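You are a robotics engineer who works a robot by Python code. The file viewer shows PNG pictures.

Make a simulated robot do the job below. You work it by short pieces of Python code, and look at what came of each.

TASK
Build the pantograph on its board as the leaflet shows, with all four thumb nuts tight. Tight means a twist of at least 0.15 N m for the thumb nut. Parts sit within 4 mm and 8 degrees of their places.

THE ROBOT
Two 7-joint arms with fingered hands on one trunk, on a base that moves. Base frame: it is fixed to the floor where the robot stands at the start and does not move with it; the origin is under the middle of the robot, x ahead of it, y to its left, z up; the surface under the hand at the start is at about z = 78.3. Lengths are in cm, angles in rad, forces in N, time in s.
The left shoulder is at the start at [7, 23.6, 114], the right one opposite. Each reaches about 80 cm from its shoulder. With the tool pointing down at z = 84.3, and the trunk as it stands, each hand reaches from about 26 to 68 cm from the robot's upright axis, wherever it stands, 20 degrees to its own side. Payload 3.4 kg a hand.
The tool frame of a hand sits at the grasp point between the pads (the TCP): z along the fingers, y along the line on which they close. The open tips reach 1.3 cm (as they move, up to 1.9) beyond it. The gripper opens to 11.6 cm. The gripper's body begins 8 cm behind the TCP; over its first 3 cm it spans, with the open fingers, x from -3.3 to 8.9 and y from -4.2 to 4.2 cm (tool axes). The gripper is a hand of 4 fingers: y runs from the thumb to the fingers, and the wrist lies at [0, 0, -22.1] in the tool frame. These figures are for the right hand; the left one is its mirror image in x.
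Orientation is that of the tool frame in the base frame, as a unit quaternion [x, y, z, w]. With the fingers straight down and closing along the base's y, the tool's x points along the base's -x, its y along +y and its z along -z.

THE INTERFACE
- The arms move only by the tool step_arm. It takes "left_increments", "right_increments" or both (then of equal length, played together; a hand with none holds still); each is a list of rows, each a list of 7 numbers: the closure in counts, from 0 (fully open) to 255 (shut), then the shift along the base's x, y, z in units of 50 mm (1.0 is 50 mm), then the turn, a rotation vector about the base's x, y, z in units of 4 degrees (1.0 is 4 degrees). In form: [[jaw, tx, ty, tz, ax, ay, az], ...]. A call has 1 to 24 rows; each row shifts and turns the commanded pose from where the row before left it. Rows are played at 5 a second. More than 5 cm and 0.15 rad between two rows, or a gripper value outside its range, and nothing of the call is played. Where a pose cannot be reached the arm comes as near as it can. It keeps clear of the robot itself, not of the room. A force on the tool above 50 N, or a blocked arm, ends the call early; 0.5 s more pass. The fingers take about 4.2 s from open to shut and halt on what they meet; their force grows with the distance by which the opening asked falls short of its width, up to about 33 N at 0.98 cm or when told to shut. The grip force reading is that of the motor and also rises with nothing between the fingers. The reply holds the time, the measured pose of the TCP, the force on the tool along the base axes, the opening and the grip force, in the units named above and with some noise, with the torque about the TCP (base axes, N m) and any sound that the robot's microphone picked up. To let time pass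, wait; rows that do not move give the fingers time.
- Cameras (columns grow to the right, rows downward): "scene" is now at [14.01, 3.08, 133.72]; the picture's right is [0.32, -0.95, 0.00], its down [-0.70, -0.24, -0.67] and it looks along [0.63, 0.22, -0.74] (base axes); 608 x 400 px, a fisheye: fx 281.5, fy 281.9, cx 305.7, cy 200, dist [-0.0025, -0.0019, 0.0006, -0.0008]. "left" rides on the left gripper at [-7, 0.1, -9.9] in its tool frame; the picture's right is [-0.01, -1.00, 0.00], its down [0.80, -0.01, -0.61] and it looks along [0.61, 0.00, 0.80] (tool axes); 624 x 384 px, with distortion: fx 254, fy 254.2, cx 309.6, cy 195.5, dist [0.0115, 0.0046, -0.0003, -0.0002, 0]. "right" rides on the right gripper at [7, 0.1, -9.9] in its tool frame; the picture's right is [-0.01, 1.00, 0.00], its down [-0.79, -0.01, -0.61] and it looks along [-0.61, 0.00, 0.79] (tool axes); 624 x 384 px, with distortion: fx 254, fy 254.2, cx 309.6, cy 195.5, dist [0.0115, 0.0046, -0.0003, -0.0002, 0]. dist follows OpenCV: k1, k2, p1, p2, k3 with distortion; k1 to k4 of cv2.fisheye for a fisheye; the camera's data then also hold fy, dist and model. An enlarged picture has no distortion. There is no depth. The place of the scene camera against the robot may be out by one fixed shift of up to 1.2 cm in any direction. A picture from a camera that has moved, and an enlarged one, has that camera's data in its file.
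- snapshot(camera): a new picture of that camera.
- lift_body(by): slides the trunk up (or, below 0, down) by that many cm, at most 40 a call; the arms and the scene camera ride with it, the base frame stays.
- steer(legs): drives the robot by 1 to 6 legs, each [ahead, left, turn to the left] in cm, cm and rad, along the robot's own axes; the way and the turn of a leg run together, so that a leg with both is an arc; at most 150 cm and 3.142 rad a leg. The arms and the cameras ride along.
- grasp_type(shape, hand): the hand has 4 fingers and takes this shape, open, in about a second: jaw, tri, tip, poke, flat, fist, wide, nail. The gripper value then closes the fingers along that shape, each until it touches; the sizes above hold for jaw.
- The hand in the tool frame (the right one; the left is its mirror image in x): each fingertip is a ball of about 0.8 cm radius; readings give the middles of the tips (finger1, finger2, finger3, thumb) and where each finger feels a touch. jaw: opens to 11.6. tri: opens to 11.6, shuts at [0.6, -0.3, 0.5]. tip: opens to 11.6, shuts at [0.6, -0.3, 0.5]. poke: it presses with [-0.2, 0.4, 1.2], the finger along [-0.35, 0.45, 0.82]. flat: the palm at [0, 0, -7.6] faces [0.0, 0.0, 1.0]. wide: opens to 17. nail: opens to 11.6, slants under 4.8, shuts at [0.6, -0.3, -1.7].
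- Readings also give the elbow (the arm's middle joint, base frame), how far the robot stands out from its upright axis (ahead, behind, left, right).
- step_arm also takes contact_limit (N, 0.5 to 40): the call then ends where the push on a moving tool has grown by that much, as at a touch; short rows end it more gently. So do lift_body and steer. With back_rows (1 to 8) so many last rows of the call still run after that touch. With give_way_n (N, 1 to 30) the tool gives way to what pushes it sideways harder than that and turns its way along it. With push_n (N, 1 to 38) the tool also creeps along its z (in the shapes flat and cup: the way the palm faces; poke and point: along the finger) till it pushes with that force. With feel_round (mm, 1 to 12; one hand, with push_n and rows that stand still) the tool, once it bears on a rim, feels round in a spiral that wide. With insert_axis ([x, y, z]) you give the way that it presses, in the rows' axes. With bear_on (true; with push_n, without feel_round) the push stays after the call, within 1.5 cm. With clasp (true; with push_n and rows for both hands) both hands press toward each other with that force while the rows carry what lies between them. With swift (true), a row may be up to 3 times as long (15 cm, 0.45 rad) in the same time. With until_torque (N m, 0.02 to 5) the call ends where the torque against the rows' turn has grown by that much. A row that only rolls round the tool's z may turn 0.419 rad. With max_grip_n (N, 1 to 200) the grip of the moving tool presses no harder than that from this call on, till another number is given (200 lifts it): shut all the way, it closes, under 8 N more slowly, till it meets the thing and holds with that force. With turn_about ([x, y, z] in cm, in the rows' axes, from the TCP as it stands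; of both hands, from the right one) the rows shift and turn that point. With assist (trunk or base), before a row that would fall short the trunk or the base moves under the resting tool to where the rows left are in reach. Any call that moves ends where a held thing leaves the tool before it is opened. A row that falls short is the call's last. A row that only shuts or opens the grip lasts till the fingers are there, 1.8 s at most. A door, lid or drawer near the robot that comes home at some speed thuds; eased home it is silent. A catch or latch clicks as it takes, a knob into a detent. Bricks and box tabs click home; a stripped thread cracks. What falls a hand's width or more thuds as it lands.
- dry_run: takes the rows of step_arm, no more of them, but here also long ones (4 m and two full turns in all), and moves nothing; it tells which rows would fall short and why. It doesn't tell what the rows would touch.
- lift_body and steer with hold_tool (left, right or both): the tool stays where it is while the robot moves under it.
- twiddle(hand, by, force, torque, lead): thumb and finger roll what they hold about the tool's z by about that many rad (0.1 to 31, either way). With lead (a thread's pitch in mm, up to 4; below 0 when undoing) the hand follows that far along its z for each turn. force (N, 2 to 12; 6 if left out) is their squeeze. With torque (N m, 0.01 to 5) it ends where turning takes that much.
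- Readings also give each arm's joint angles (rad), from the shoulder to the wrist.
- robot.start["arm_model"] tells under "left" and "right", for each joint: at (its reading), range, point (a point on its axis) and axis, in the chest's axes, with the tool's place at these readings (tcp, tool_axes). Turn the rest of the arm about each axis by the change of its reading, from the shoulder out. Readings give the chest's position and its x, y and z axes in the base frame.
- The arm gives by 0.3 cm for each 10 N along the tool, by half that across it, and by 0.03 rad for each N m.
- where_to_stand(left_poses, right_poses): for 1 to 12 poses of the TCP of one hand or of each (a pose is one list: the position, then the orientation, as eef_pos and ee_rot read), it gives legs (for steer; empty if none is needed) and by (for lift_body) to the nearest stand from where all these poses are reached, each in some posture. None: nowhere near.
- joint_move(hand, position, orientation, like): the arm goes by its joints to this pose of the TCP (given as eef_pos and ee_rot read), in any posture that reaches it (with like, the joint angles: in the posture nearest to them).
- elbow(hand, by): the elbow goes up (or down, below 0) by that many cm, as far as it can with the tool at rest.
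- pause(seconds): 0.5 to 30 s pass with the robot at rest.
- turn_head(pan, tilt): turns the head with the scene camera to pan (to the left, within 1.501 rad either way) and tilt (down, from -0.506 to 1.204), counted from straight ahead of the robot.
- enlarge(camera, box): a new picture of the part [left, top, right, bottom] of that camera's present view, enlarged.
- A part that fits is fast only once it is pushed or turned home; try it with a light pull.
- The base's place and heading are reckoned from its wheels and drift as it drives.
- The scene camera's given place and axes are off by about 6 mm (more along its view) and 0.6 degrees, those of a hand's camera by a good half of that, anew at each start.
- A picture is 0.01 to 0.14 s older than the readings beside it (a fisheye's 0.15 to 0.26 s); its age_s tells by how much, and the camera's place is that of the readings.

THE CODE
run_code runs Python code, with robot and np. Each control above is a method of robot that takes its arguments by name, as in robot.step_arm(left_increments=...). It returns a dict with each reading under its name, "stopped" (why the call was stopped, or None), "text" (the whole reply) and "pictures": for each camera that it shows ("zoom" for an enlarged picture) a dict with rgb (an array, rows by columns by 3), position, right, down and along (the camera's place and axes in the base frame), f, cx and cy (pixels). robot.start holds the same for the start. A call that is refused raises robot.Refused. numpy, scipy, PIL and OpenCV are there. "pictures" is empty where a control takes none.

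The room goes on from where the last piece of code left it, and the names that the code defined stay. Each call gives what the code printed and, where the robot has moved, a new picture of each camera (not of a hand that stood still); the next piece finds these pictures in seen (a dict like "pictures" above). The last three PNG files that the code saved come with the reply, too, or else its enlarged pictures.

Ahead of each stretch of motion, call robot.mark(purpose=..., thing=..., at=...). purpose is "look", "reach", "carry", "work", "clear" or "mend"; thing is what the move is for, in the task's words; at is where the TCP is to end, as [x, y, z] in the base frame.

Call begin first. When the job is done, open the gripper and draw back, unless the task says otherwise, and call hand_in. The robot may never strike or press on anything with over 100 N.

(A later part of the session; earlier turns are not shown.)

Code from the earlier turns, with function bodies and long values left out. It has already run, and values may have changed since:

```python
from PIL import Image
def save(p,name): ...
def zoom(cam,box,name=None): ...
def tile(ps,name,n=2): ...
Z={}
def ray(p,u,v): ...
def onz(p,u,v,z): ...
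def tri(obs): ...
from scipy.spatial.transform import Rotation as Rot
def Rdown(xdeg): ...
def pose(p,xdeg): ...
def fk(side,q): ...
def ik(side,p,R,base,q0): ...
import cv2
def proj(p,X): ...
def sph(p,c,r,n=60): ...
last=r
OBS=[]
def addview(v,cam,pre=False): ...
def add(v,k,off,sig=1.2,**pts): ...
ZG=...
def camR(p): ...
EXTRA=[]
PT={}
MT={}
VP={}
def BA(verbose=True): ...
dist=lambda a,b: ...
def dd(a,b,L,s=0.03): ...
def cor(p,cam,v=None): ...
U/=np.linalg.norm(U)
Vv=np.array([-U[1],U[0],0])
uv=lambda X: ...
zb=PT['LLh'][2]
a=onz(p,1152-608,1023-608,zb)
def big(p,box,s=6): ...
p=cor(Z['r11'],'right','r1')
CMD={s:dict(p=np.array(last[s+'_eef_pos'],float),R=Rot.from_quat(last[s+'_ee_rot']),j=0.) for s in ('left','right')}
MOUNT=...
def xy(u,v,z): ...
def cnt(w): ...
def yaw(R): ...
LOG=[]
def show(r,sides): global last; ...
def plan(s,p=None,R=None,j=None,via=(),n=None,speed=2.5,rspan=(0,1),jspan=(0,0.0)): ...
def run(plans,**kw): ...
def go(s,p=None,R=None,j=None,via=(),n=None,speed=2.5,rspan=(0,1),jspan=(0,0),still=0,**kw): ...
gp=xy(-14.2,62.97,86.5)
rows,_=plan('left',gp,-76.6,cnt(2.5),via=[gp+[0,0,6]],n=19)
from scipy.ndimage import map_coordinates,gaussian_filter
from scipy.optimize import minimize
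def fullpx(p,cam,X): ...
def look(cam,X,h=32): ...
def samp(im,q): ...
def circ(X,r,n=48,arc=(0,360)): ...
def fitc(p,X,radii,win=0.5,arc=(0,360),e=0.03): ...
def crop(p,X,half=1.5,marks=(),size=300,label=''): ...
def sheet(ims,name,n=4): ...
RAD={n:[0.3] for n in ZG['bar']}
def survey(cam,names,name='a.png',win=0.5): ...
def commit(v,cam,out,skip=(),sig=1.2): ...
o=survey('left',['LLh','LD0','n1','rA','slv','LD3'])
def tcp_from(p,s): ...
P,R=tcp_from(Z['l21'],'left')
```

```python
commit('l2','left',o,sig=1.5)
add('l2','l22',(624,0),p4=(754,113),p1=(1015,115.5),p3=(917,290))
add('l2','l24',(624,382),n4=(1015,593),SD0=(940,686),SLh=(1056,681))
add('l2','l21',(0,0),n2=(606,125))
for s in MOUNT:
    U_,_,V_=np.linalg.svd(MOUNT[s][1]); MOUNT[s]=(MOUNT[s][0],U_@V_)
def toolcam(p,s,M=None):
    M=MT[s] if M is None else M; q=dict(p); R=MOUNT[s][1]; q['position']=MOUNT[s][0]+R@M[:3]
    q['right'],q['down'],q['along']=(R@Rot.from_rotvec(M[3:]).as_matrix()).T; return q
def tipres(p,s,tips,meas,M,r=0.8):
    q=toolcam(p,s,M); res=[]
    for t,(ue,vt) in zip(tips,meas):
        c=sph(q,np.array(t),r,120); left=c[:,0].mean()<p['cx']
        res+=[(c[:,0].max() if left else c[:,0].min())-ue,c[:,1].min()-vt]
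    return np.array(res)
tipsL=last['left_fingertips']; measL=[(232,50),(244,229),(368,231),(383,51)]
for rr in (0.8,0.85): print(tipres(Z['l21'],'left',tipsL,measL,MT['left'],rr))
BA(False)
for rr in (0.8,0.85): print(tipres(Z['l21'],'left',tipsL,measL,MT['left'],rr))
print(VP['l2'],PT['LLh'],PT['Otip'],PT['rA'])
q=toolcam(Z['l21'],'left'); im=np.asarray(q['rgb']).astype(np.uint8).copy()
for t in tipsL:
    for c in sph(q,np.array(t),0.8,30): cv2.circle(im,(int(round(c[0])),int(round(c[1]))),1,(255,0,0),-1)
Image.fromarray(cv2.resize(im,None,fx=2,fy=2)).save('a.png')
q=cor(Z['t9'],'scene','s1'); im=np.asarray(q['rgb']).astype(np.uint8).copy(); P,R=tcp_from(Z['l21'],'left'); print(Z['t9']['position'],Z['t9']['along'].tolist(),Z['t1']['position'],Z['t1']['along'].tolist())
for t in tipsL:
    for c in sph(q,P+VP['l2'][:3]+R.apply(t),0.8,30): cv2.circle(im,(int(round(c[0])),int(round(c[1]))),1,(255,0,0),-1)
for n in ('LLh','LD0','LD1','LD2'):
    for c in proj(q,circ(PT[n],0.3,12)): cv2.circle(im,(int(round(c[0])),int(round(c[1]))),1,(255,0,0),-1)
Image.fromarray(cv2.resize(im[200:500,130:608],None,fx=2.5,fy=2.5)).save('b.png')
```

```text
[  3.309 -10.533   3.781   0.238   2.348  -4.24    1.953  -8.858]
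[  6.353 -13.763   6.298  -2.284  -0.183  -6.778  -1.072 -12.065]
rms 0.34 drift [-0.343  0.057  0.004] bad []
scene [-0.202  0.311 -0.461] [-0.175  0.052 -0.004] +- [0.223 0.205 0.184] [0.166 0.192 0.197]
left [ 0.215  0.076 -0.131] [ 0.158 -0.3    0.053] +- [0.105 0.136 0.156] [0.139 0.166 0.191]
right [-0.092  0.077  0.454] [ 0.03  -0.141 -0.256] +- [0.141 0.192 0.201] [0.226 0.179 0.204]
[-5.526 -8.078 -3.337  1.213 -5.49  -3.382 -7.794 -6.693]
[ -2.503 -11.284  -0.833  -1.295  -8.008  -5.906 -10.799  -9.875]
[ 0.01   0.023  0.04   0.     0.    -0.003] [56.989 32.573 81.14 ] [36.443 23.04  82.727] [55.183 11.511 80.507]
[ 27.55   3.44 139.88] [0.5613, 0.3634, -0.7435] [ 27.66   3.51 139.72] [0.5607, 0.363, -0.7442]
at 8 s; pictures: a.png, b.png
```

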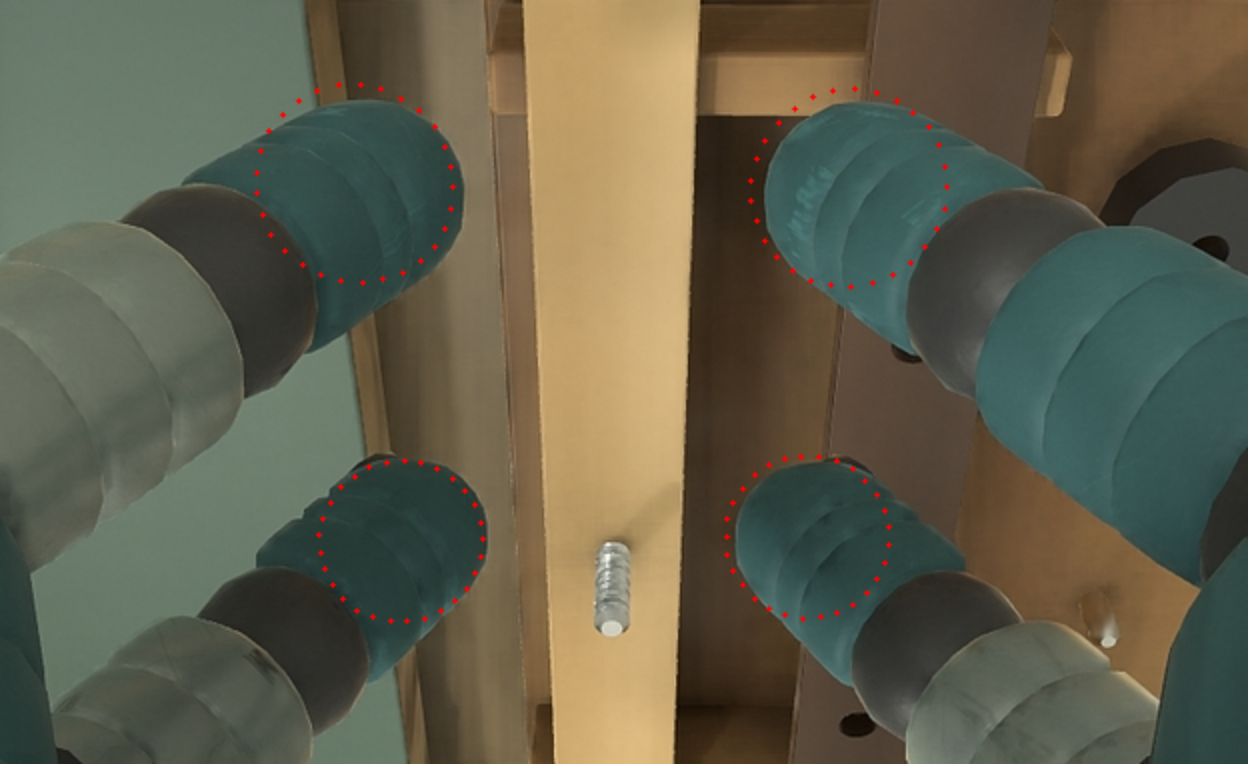

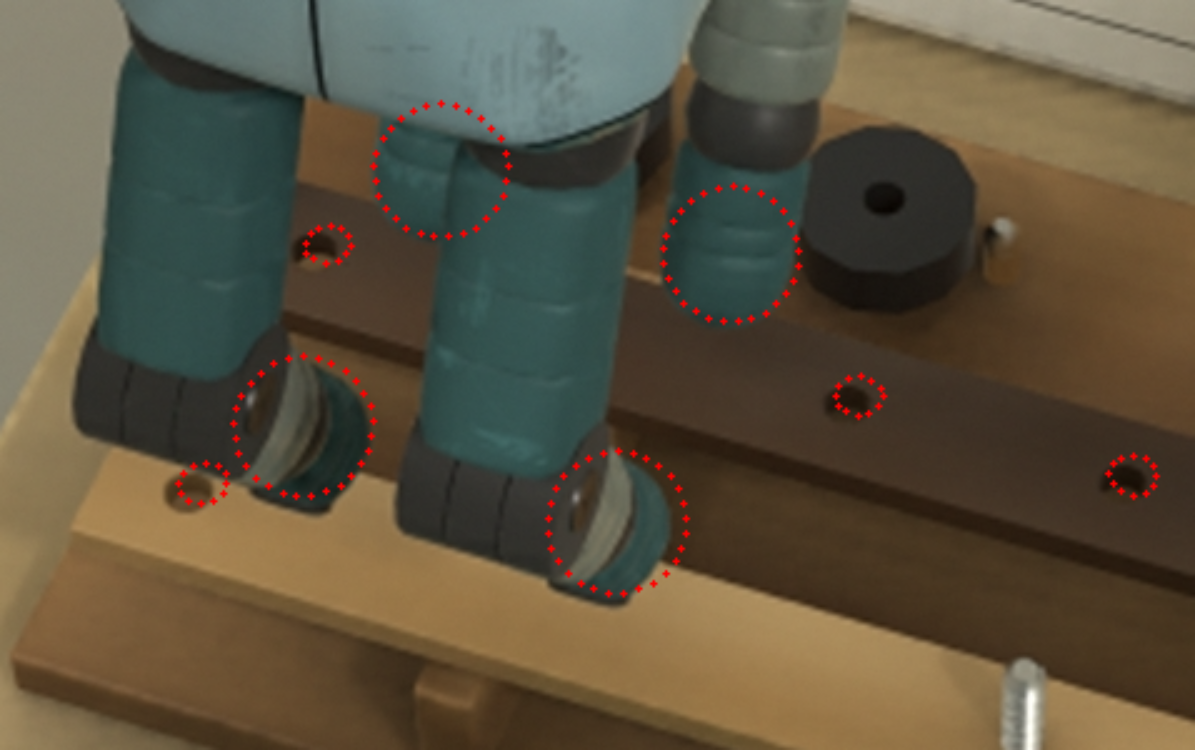

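```python
EXTRA.append(lambda d,M:tipres(Z['l21'],'left',tipsL,measL,M['left'],0.78)/np.array([4,6,4,6,4,6,4,6.]))
r=go('left',CMD['left']['p']-0.06*Vv-0.3*U+[0,0,81.33-86.5],n=6,contact_limit=5)
Z['l31']=zoom('left',[225,110,395,250]);Z['l32']=zoom('left',[250,30,440,150])
tile([Z['l31'],Z['l32']],'b.png')
o=survey('left',['LLh','LD0','n1','rA'])
zoom('scene',[260,205,310,255],'c.png')
P,R=tcp_from(Z['l31'],'left'); print(P,yaw(R),R.as_matrix()[:,2])
```

```text
>> left joints allow a turn about the tool's z of: [3.84, -2.618]
left t 10.7 pos [57.69, 28.42, 81.38] cmd [57.83 28.7  81.33] yaw -76.93/-76.60 zax [-0.004  0.001] F [0.0, 0.2, -0.7] T [-0.01, 0.01, 0.01] w 2.43 g 0.0
   q [0.944, 0.7, -1.218, 1.538, -2.035, 1.485, 0.757] tips [[-1.93, 2.11, 0.48], [1.96, 2.1, 0.53], [1.85, -1.93, 0.51], [-1.89, -1.96, 0.54]] chest [15.0, -2.73, 120.17]
LLh [57.102 32.75  81.14 ] d [0.113 0.177] score 2.20
LD0 [60.937 33.666 81.142] d [0.051 0.163] score 1.50
n1 [65.573 32.721 80.239] d [0.03  0.164] score 3.27
rA [55.36  11.934 80.507] d [0.177 0.423] score 3.41
[57.968 28.623 81.41 ] -76.72806585080217 [-0.005  0.003 -1.   ]
at 11 s; pictures: scene, left, b.png, a.png, c.png
```

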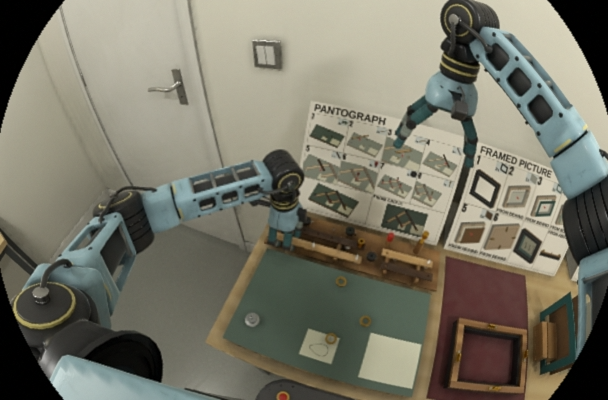

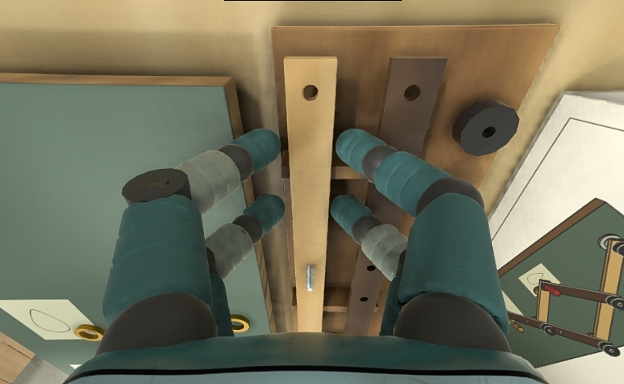

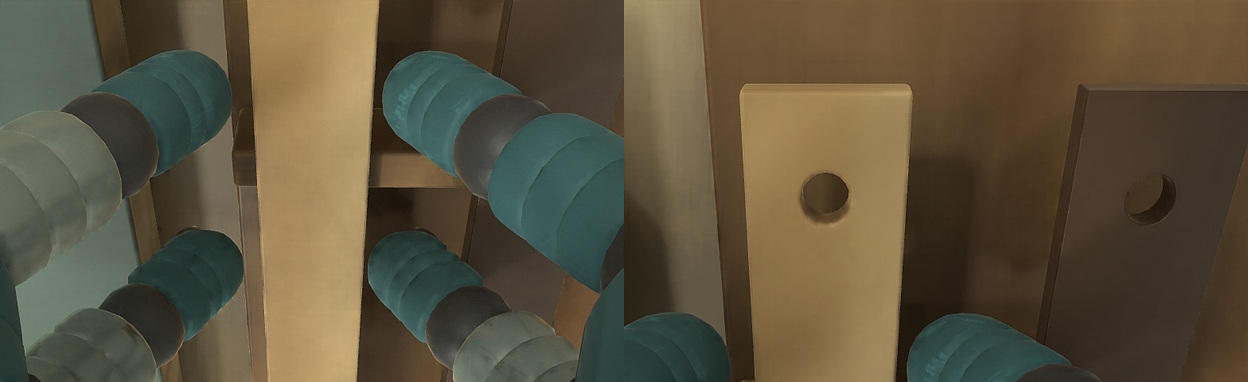

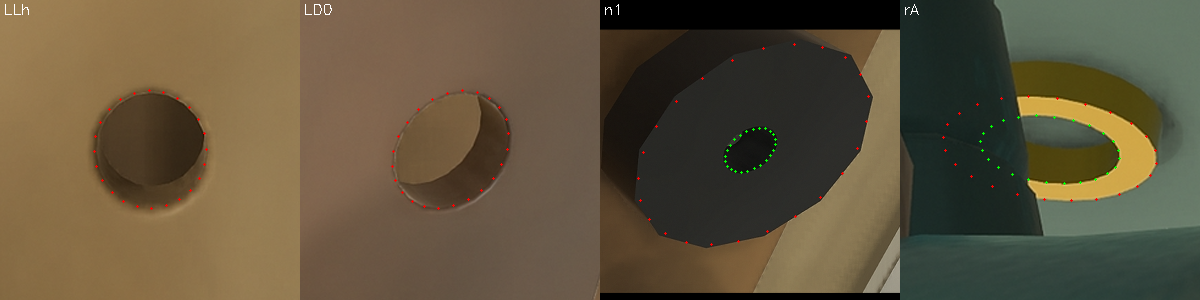

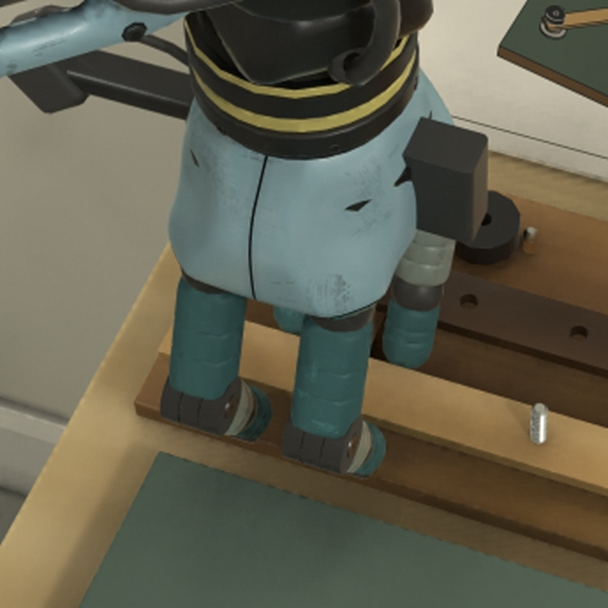

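```python
commit('l3','left',o,skip=('LLh',),sig=2)
add('l3','l32',(624,0),2,LLh=(825.5,199))
Z['l33']=zoom('left',[0,280,130,360]); Z['l34']=zoom('left',[270,240,400,320]); tile([Z['l33'],Z['l34']],'b.png')
o=survey('left',['LD2','LD3','rC'])
commit('l3','left',o,sig=2)
BA(False)
def truepose(p,s,v):
    P,R=tcp_from(p,s); Rv=Rot.from_rotvec(VP[v][3:]); return p['position']+VP[v][:3]+Rv.apply(P-p['position']),Rv*R
for k,v in (('l21','l2'),('l31','l3')):
    P,R=truepose(Z[k],'left',v); print(P,yaw(R),R.as_matrix()[:,2],'hole in tool',R.inv().apply(PT['LLh']-P),R.inv().apply(PT['LLh']+22*U-P))
print(tipres(Z['l21'],'left',tipsL,measL,MT['left'],.78))
```

```text
LD2 [63.467 23.12  81.143] d [0.011 0.302] score 2.57
LD3 [64.306 19.609 81.143] d [0.01  0.362] score 2.41
rC [42.526  7.105 80.498] d [0.343 0.522] score 3.65
rms 0.34 drift [-0.297  0.057  0.004] bad []
scene [-0.277  0.269 -0.411] [-0.197  0.042  0.009] +- [0.194 0.193 0.146] [0.161 0.185 0.188]
left [ 0.128  0.03  -0.179] [ 0.131 -0.335  0.06 ] +- [0.045 0.064 0.126] [0.123 0.153 0.175]
right [-0.008  0.064  0.487] [ 0.03  -0.129 -0.246] +- [0.127 0.181 0.164] [0.222 0.174 0.196]
[58.222 28.223 86.658] -76.77901044823417 [-0.004  0.001 -1.   ] hole in tool [-4.609  0.184  5.558] [17.39   0.108  5.507]
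[57.931 28.558 81.495] -76.76517936095085 [-0.005  0.003 -1.   ] hole in tool [-4.228 -0.005  0.399] [17.771 -0.075  0.319]
[-0.711 -3.5    0.716  4.2    0.179 -0.393 -1.19  -2.234]
at 11 s; pictures: b.png, a.png
```

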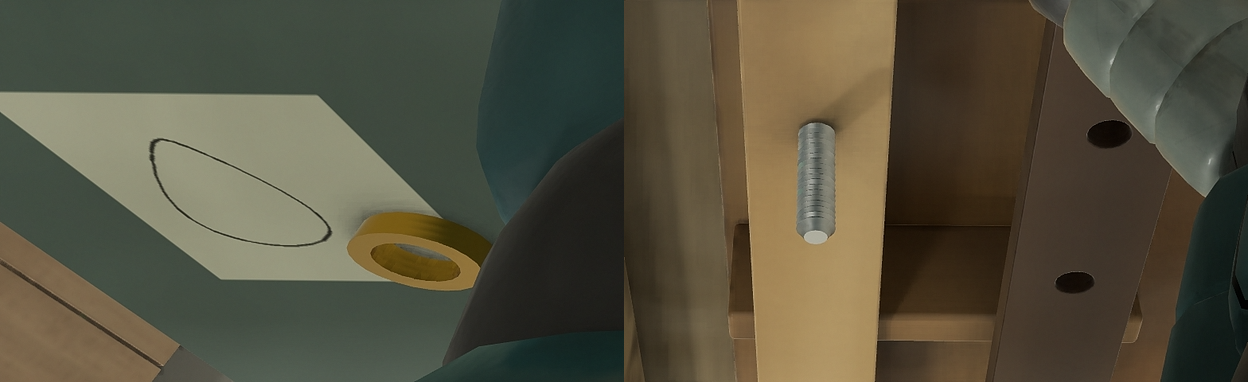

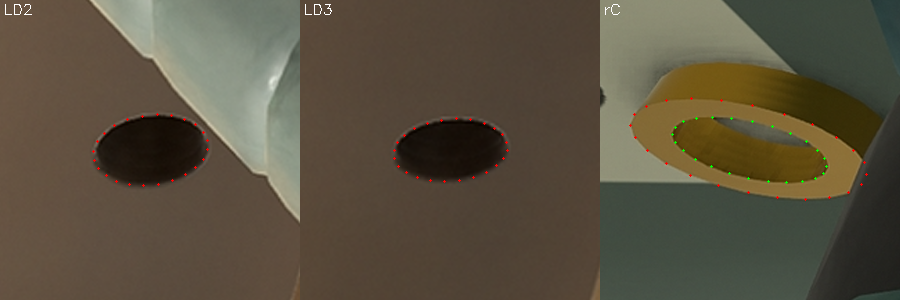

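```python
r=go('left',CMD['left']['p']+[0,0,-0.12]+0.05*Vv,j=cnt(1.2),n=1,still=3,max_grip_n=16)
print(r['text'])
Z['l41']=zoom('left',[225,110,395,250]);Z['l42']=zoom('left',[250,30,440,150]);Z['l44']=zoom('left',[270,240,400,320])
tile([Z['l41'],Z['l42'],Z['l44'],Z['l34']],'b.png')
```

```text
>> left_mean force: [0.18, -0.02, 0.15]
  >> left_touch: [[-1.86, 1.18, 0.46], [1.85, 1.02, 0.45], [1.95, -0.88, 0.4], [-1.93, -0.88, 0.38]]
  >> right_mean force: [-0.04, -0.11, -0.11]
  >> left joints allow a turn about the tool's z of: [3.84, -2.618]
left t 12.1 pos [57.82, 28.61, 81.35] cmd [57.88 28.71 81.21] yaw -76.93/-76.60 zax [-0.004  0.001] F [-0.1, 0.0, -0.6] T [0.03, 0.01, 0.01] w 1.77 g 15.9
   q [0.944, 0.698, -1.218, 1.534, -2.035, 1.484, 0.756] tips [[-1.84, 1.6, 0.42], [1.92, 1.54, 0.41], [1.96, -1.43, 0.43], [-1.92, -1.43, 0.39]] chest [15.0, -2.73, 120.17]
clock: 12.1
left_eef_pos: [57.82, 28.61, 81.35]
left_ee_rot: [0.783, -0.622, -0.002, 0.001]
left_wrist_force: [-0.1, 0.0, -0.6]
left_mean force: [0.18, -0.02, 0.15]
left_torque: [0.03, 0.01, 0.01]
left_grip_width: 1.77
left_grasp_force: 15.9
left_shape: jaw
left_fingertips: [[-1.84, 1.6, 0.42], [1.92, 1.54, 0.41], [1.96, -1.43, 0.43], [-1.92, -1.43, 0.39]]
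left_touch: [[-1.86, 1.18, 0.46], [1.85, 1.02, 0.45], [1.95, -0.88, 0.4], [-1.93, -0.88, 0.38]]
left_joint angles: [0.944, 0.698, -1.218, 1.534, -2.035, 1.484, 0.756]
left_elbow: [30.32, 41.15, 107.76]
right_eef_pos: [70.3, 4.65, 112.96]
right_ee_rot: [-0.123, 0.992, -0.001, -0.001]
right_wrist_force: [-1.2, -0.5, -1.0]
right_mean force: [-0.04, -0.11, -0.11]
right_torque: [0.0, 0.0, -0.03]
right_grip_width: 11.6
right_grasp_force: 0.1
right_shape: jaw
right_fingertips: [[1.9, 6.61, 0.48], [-1.87, 6.64, 0.52], [-1.86, -6.57, 0.54], [1.9, -6.59, 0.5]]
right_joint angles: [1.693, 0.157, -1.227, 0.981, -1.676, 1.939, 2.396]
right_elbow: [53.98, -19.33, 124.46]
left joints allow a turn about the tool's z of: [3.84, -2.618]
trunk travel left (down, up): [-70.7, 23.3]
robot x, y, heading: [14.41, -3.15, 0.251]
stands out: [60.9, 26.3, 46.6, 32.7]
chest position: [15.0, -2.73, 120.17]
chest axes: [[0.9699, 0.2433, -0.0034], [-0.2433, 0.97, -0.0007], [0.0031, 0.0015, 1.0]]
head pan, tilt: [0.328, 0.834]
at 12 s; pictures: scene, left, b.png
```

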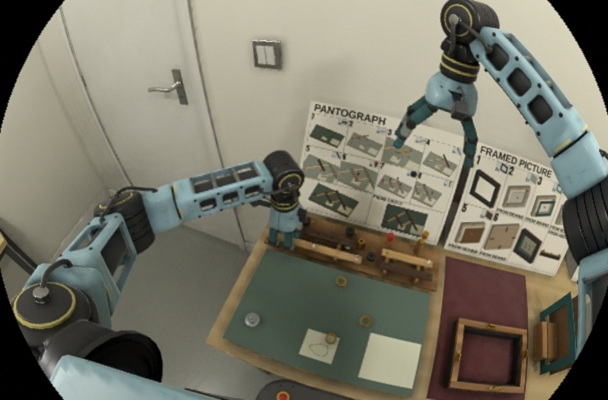

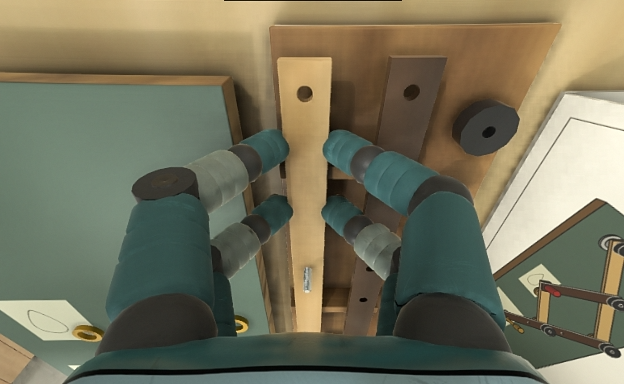

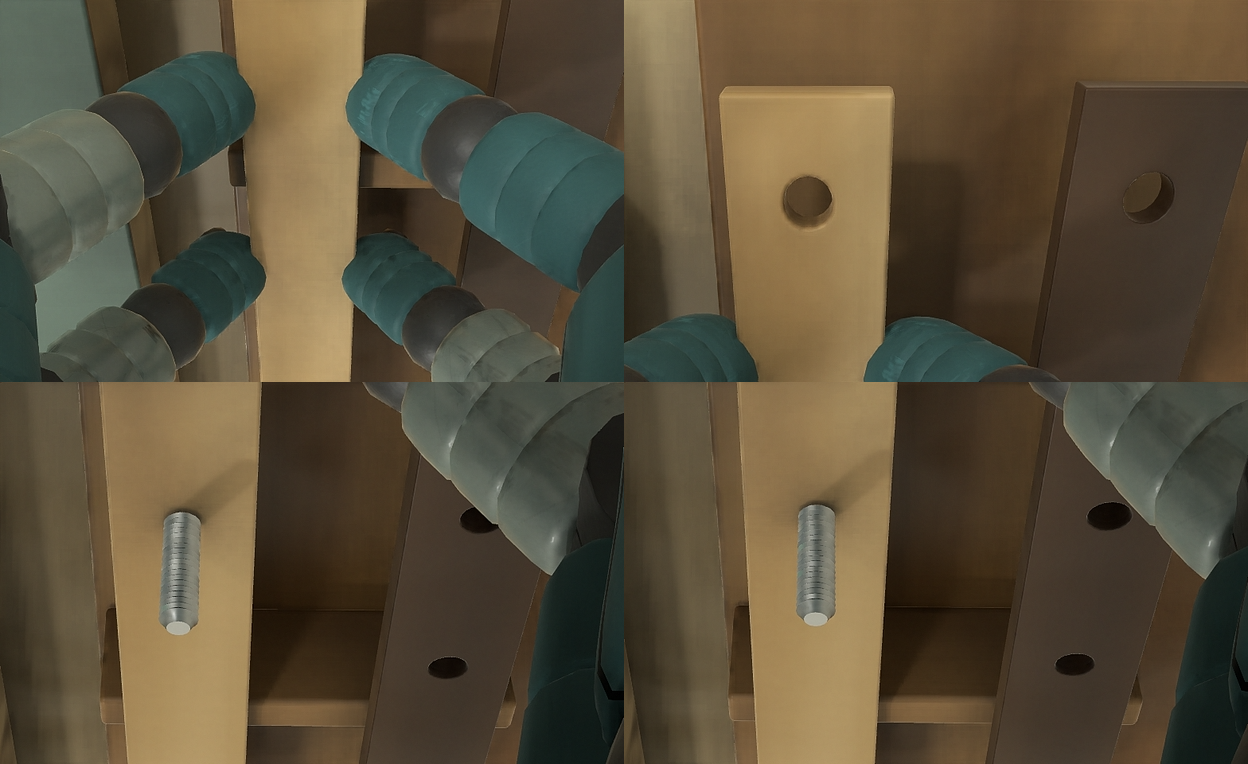

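```python
ang=lambda a,b:np.degrees(np.arctan2((b-a)[1],(b-a)[0]))
aOA=ang(PT['Otip'],PT['rA']); print(aOA)
hT=onz(toolcam(Z['l42'],'left'),807-624,202,0.25); sT=onz(toolcam(Z['l44'],'left'),178,628-382,0.25-1.7); print(hT,sT,ang(hT,sT))
dy=ang(hT,sT)
OFF={'left':np.array([0.1,-0.15,0.15]),'right':np.zeros(3)}
Rt=Rdown(aOA+dy+0.17)
tp=np.r_[PT['Otip'][:2],83.9]-Rt.apply(hT)-OFF['left']; print(tp)
c=CMD['left']['p']
rows,_=plan('left',tp,Rt,via=[c+[0,0,5],tp+[0,0,2.2]],n=16,rspan=(0.15,0.92))
print(robot.dry_run(left_increments=rows)['text'])
robot.mark(purpose="carry",thing="long light bar",at=(tp-[0,0,2.3]).round(1).tolist())
r=go('left',tp,Rt,via=[c+[0,0,5],tp+[0,0,2.2]],n=16,rspan=(0.15,0.92))
Z['l51']=zoom('left',[225,110,395,250]);Z['l52']=zoom('left',[250,30,440,150]);Z['l54']=zoom('left',[270,240,400,320]);Z['l53']=zoom('left',[255,50,359,114])
tile([Z['l51'],Z['l52'],Z['l54'],Z['l53']],'b.png')
```

```text
-31.60278726960358
[-4.228  0.208  0.25 ] [ 6.631  0.121 -1.45 ] -0.4619555213850891
[40.02  21.238 84.   ]
every row is in reach
left fingertips at the last pose, as now bent (base frame): [[37.5, 20.7, 83.8], [40.8, 18.7, 83.8], [42.3, 21.3, 83.7], [39.1, 23.3, 83.8]]
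  >> left_touch: [[-1.88, 1.11, 0.38], [1.94, 1.07, 0.43], [1.89, -0.94, 0.48], [-1.9, -0.88, 0.41]]
  >> left joints allow a turn about the tool's z of: [5.236, -1.396]
left t 15.7 pos [39.99, 21.23, 84.19] cmd [40.02 21.24 84.  ] yaw -32.05/-31.89 zax [-0.003 -0.003] F [0.4, 0.8, 0.5] T [-0.01, 0.03, -0.01] w 1.77 g 16.2
   q [0.693, 1.005, -1.215, 2.349, -2.169, 1.587, 2.021] tips [[-1.84, 1.6, 0.42], [1.92, 1.54, 0.41], [1.96, -1.43, 0.43], [-1.92, -1.43, 0.39]] chest [14.96, -2.74, 119.97]
at 16 s; pictures: scene, left, b.png
```

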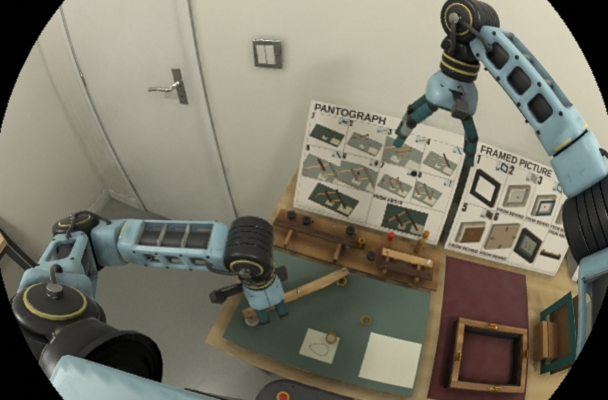

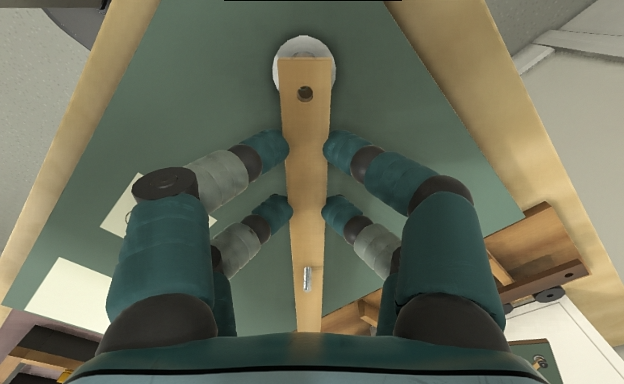

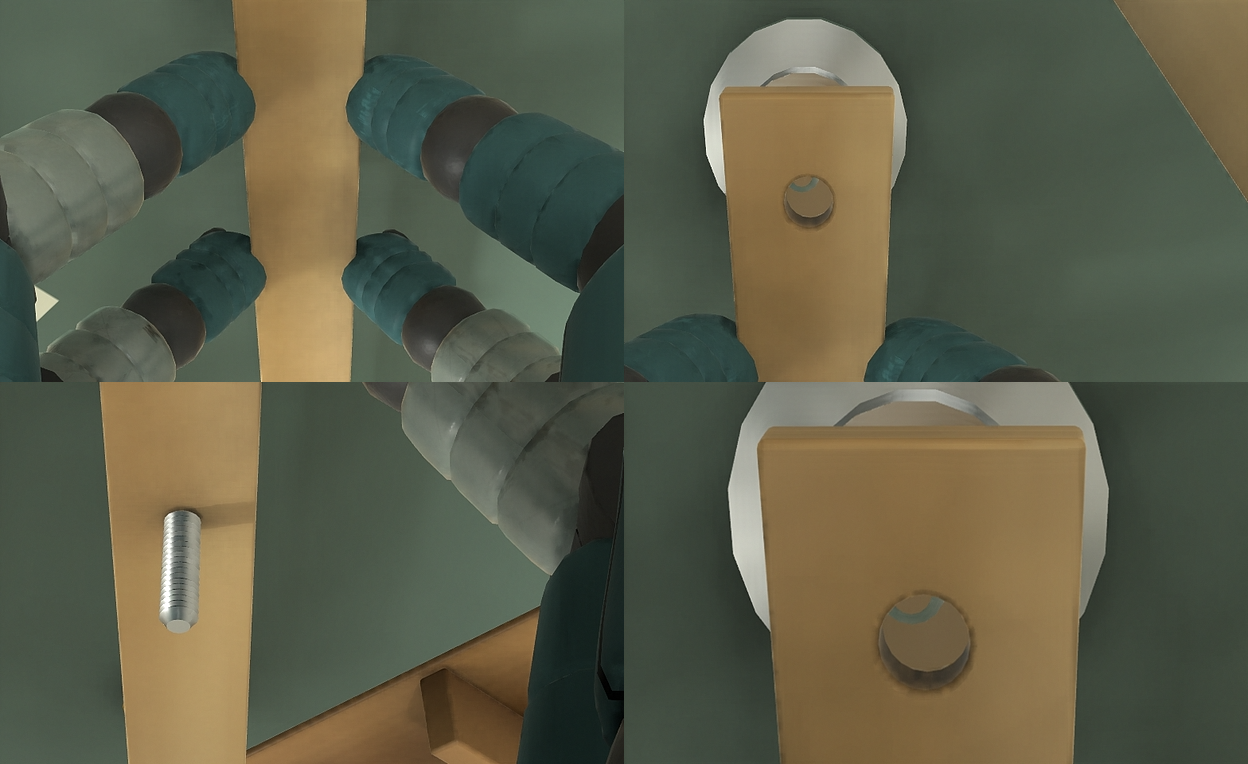

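```python
CORN={'p1':(1,-1),'p2':(-1,-1),'p3':(-1,1),'p4':(1,1),'q1':(1,-1),'q2':(-1,-1),'q3':(-1,1),'q4':(1,1),'bFL':(1,-1),'bFR':(-1,-1),'bNL':(1,1)}
def fitk(p,X,sg,win=0.7,L=1.0):
    im=gaussian_filter(np.sqrt(np.asarray(p['rgb']).astype(float)),(0.7,0.7,0)); t=np.linspace(0.1,L,20)[:,None]
    P=np.r_[t*sg[0]*U,t*sg[1]*Vv];N=np.r_[0*t+Vv,0*t+U]
    def sc(d,e=0.04):
        c=X+[d[0],d[1],0]; return -np.sqrt(np.linalg.norm(samp(im,proj(p,c+P+e*N))-samp(im,proj(p,c+P-e*N)),axis=1)).mean()
    g=np.arange(-win,win+.01,0.05); b=min(((sc((a,c),0.06),a,c) for a in g for c in g))
    s=minimize(sc,b[1:],method='Nelder-Mead',options=dict(xatol=1e-3,initial_simplex=np.array(b[1:])+np.array([[0,0],[.03,0],[0,.03]])))
    s=minimize(lambda d:sc(d,0.015),s.x,method='Nelder-Mead',options=dict(xatol=1e-3,initial_simplex=s.x+np.array([[0,0],[.01,0],[0,.01]])))
    X=X+[s.x[0],s.x[1],0]; return X,-s.fun,X+P[::2]
RAD['Obase']=[1.59]
def survey(cam,names,name='a.png',win=0.5):
    out={};ims=[]
    for n in names:
        p=look(cam,PT[n],44 if n=='Obase' else 32)
        if p is None: continue
        q=cor(p,cam)
        if n in CORN: X,s,m=fitk(q,PT[n],CORN[n],win+0.2); ims.append(crop(q,X,1.2,[m],label=n))
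        else: X,s=fitc(q,PT[n],RAD[n],win); ims.append(crop(q,X,max(RAD[n])+0.5,[circ(X,r,24) for r in RAD[n]],label=n))
        out[n]=(p,proj(q,X)[0],X); print(n,X,'d',(X-PT[n])[:2],'score %.2f'%s)
    sheet(ims,name); return out
o=survey('left',['Obase','bFL','q3','q2','p3','p4','p2','LD0'])
Z['t10']=zoom('scene',[315,250,365,300]);Z['t11']=zoom('scene',[230,290,280,340]);tile([Z['t10'],Z['t11']],'b.png')
```

```text
Obase [36.331 23.126 80.352] d [-0.085 -0.013] score 2.13
bFL [53.255 31.763 80.07 ] d [-0.05  -0.025] score 1.85
q3 [ 40.43  -14.067  80.078] d [-0.114 -0.077] score 1.78
q2 [ 51.17  -11.821  80.079] d [ 0.701 -0.207] score 0.24
p3 [37.343  3.745 80.083] d [-0.098 -0.039] score 1.87
p4 [36.004 10.215 80.084] d [ 0.186 -0.397] score 1.25
p2 [43.221  5.699 80.079] d [-0.05   0.517] score 0.23
LD0 [60.72  33.541 81.111] d [-0.138 -0.068] score 2.14
at 16 s; pictures: a.png, b.png
```

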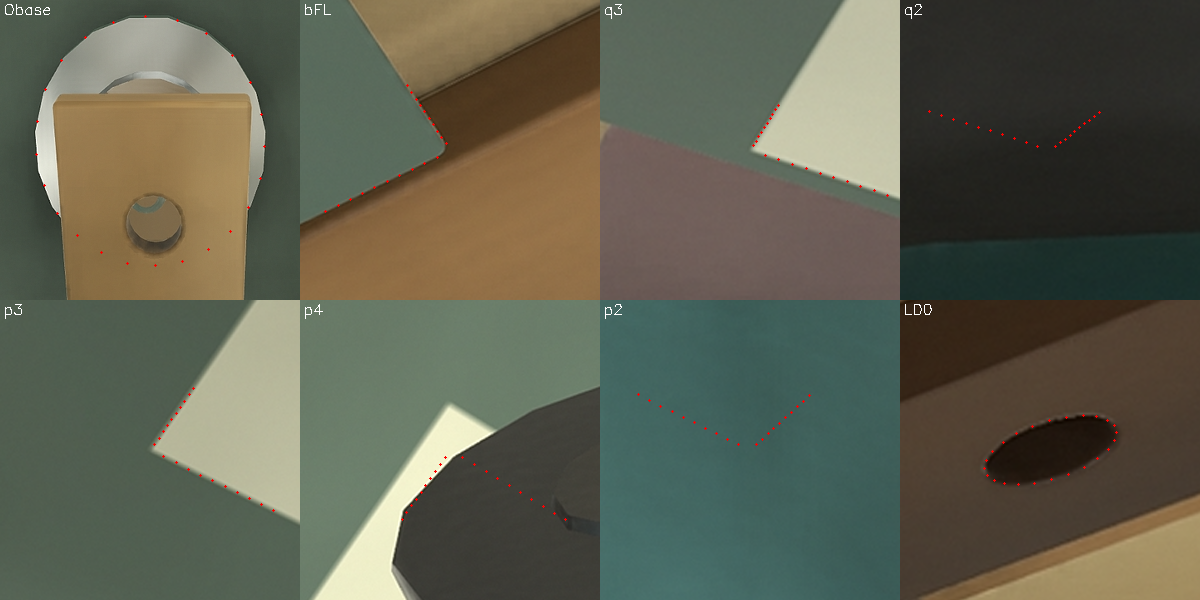

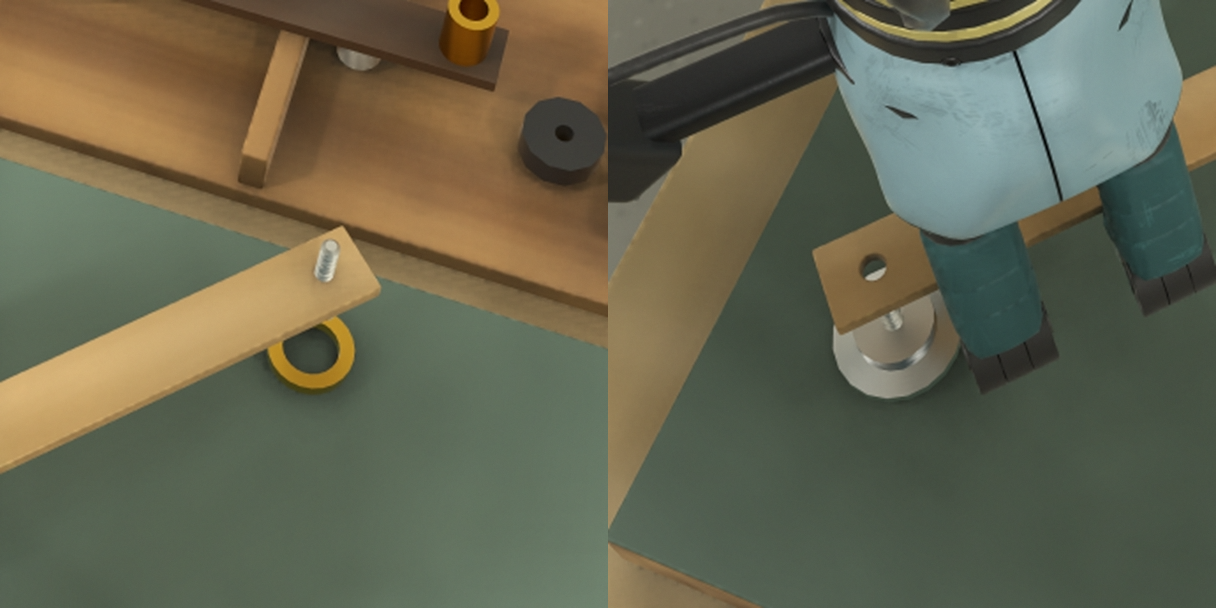

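```python
commit('l5','left',o,skip=('q2','p4','p2'),sig=2)
add('l5','l53',(624,382),4,Otip=(909,590))
o=survey('scene',['rA','rB','rC','p3','q3','q2','bNL','bFL','LD0','LD2','SD1','SLh','slv','n4','n3'])
commit('s5','scene',o,sig=1.2)
BA(False)
P,R=truepose(Z['l53'],'left','l5'); print(P,yaw(R),R.as_matrix()[:,2],'off',P-CMD['left']['p'])
q=cor(Z['l53'],'left','l5'); qs=cor(Z['t11'],'scene','s5')
H=tri([(q,925.5-624,641-382),(qs,873-608,267.5)]); print('hole',H,R.inv().apply(H[0]-P)); print('O',PT['Otip'],PT['Obase'])
for z in (83.8,83.9,84.0): print(z,np.linalg.norm(onz(q,770-624,641-382,z)-onz(q,1079-624,641-382,z)),onz(q,925-624,641-382,z))
qs=cor(Z['t10'],'scene','s5')
for z in (83.7,83.9,84.1):
    e1,e2=onz(qs,342,226,z),onz(qs,381,290,z); m=(e1+e2)/2; print(z,m,np.linalg.norm((m-H[0])[:2]),ang(H[0],m))
print(ang(PT['Otip'],PT['rA']))
q=cor(Z['l54'],'left','l5'); m=(onz(q,127,380,83.9)+onz(q,246,380,83.9))/2; print(m,ang(onz(cor(Z['l53'],'left','l5'),924.5-624,641-382,83.9),m))
```

```text
rA [54.923 11.603 80.482] d [-0.241 -0.009] score 3.05
rB [49.154  2.237 80.476] d [-0.253  0.006] score 3.53
rC [41.91   6.698 80.473] d [-0.25   0.012] score 2.98
p3 [37.168  3.775 80.083] d [-0.273 -0.01 ] score 1.63
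q3 [ 40.265 -14.015  80.078] d [-0.279 -0.025] score 1.73
q2 [ 50.223 -11.651  80.079] d [-0.245 -0.036] score 1.71
bNL [28.787 26.012 80.079] d [-0.314  0.054] score 1.12
bFL [53.349 31.012 80.07 ] d [ 0.043 -0.777] score 0.44
LD0 [60.647 33.642 81.111] d [-0.211  0.033] score 1.25
LD2 [63.201 22.918 81.113] d [-0.219 -0.001] score 1.23
SD1 [66.461 -6.591 81.109] d [-0.232 -0.046] score 1.35
SLh [67.354  5.373 81.108] d [-0.22  -0.022] score 2.03
slv [65.758 12.197 83.103] d [-0.203 -0.015] score 3.98
n4 [65.18   8.484 80.2  ] d [-0.199  0.003] score 2.84
n3 [69.281 16.71  80.202] d [-0.194 -0.005] score 2.94
rms 1.31 drift [-0.226  0.024  0.004] bad [('s5', 'bFL', [-21.4, -4.4])]
scene [-0.23   0.3   -0.362] [-0.134  0.037  0.017] +- [0.171 0.171 0.137] [0.144 0.165 0.166]
left [ 0.13   0.025 -0.183] [ 0.109 -0.344  0.069] +- [0.043 0.062 0.117] [0.108 0.137 0.157]
right [-0.002  0.052  0.472] [ 0.018 -0.15  -0.228] +- [0.124 0.173 0.161] [0.22  0.167 0.183]
[40.129 21.181 84.24 ] -31.870091953510784 [-0.003  0.001 -1.   ] off [ 0.109 -0.057  0.24 ]
hole (array([36.48, 23.29, 84.13]), [0.08, 0.08]) [-4.212  0.136  0.121]
O [36.373 23.149 82.706] [36.37  23.145 80.359]
83.8 2.0503564528374967 [36.473 23.232 83.8  ]
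83.9 2.030864690207175 [36.451 23.248 83.9  ]
84.0 2.0113729275768537 [36.429 23.264 84.   ]
83.7 [56.606 11.227 83.7  ] 23.464429886945155 -30.935753046173463
83.9 [56.501 11.199 83.9  ] 23.388539587356007 -31.12773718859121
84.1 [56.395 11.171 84.1  ] 23.312913591966822 -31.320969087355156
-31.599529888699617
[51.526 14.072 83.9  ] -31.31948503927436
at 16 s; pictures: a.png
```

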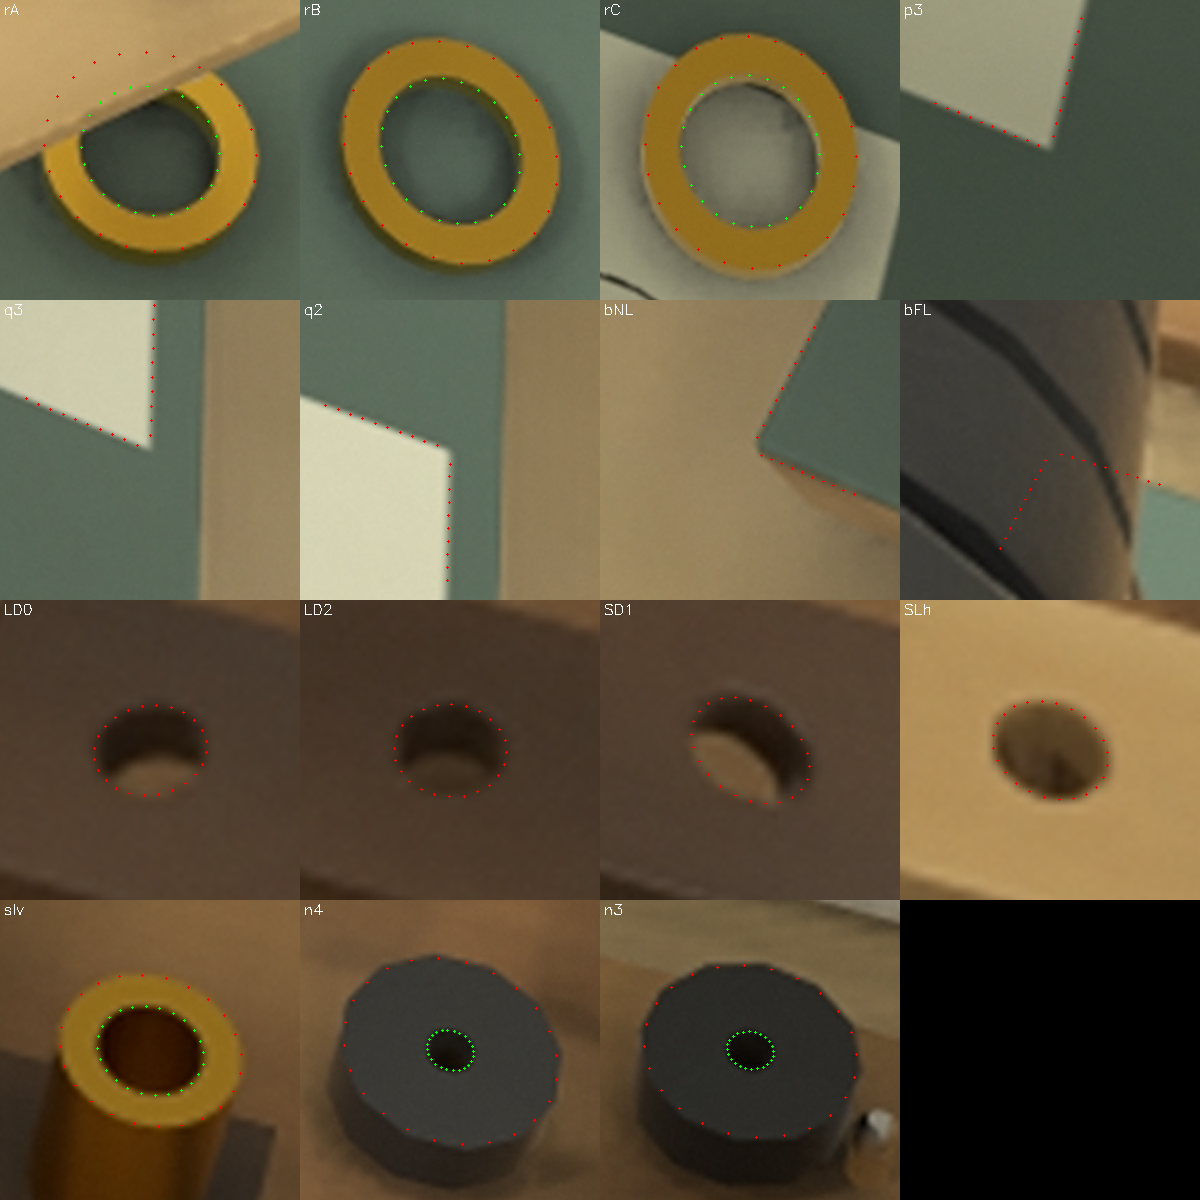

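```python
OBS[:]=[x for x in OBS if not(x[0]=='s5' and x[2]=='bFL')]
c=CMD['left']; Rz=Rot.from_euler('z',-0.27,degrees=True); h=np.array([36.42,23.27,84.0])
p1=h+Rz.apply(c['p']-h)+[-0.05,-0.12,-0.5]
rows,cc=plan('left',p1,Rz*c['R'],n=2)
rows+=[[cc['j'],0,0,-0.2/5,0,0,0]]*11; cc['p']=p1+[0,0,-2.2]
r=run({'left':(rows,cc)},contact_limit=3)
Z['l63']=zoom('left',[255,50,359,114]);Z['l64']=zoom('left',[250,260,380,340]);tile([Z['l63'],Z['l64']],'a.png')
Z['t12']=zoom('scene',[315,250,365,300]);Z['t13']=zoom('scene',[230,290,280,340]);tile([Z['t12'],Z['t13']],'b.png')
```

```text
STOPPED stopped in row 13 (left hand): the force on the tool changed by as much as was asked; the commanded pose now lies on the row's line, as far along as the tool got
  >> left_touch: [[-1.94, 0.95, 0.44], [1.91, 0.99, 0.4], [1.93, -1.0, 0.47], [-1.88, -0.97, 0.36]]
  >> left joints allow a turn about the tool's z of: [5.236, -1.571]
  >> stopped in row 13 (left hand): the force on the tool changed by as much as was asked; the commanded pose now lies on the row's line, as far along as the tool got
left t 19.0 pos [39.99, 20.99, 81.76] cmd [39.99 20.99 81.76] yaw -32.05/-32.16 zax [-0.003 -0.003] F [0.1, -0.6, -0.5] T [-0.03, 0.02, 0.0] w 1.74 g 16.1
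   q [0.654, 0.986, -1.25, 2.302, -2.236, 1.539, 2.011] tips [[-1.84, 1.6, 0.42], [1.89, 1.47, 0.44], [1.93, -1.48, 0.39], [-1.91, -1.57, 0.35]] chest [14.96, -2.74, 119.97]
at 19 s; pictures: scene, left, a.png, b.png
```

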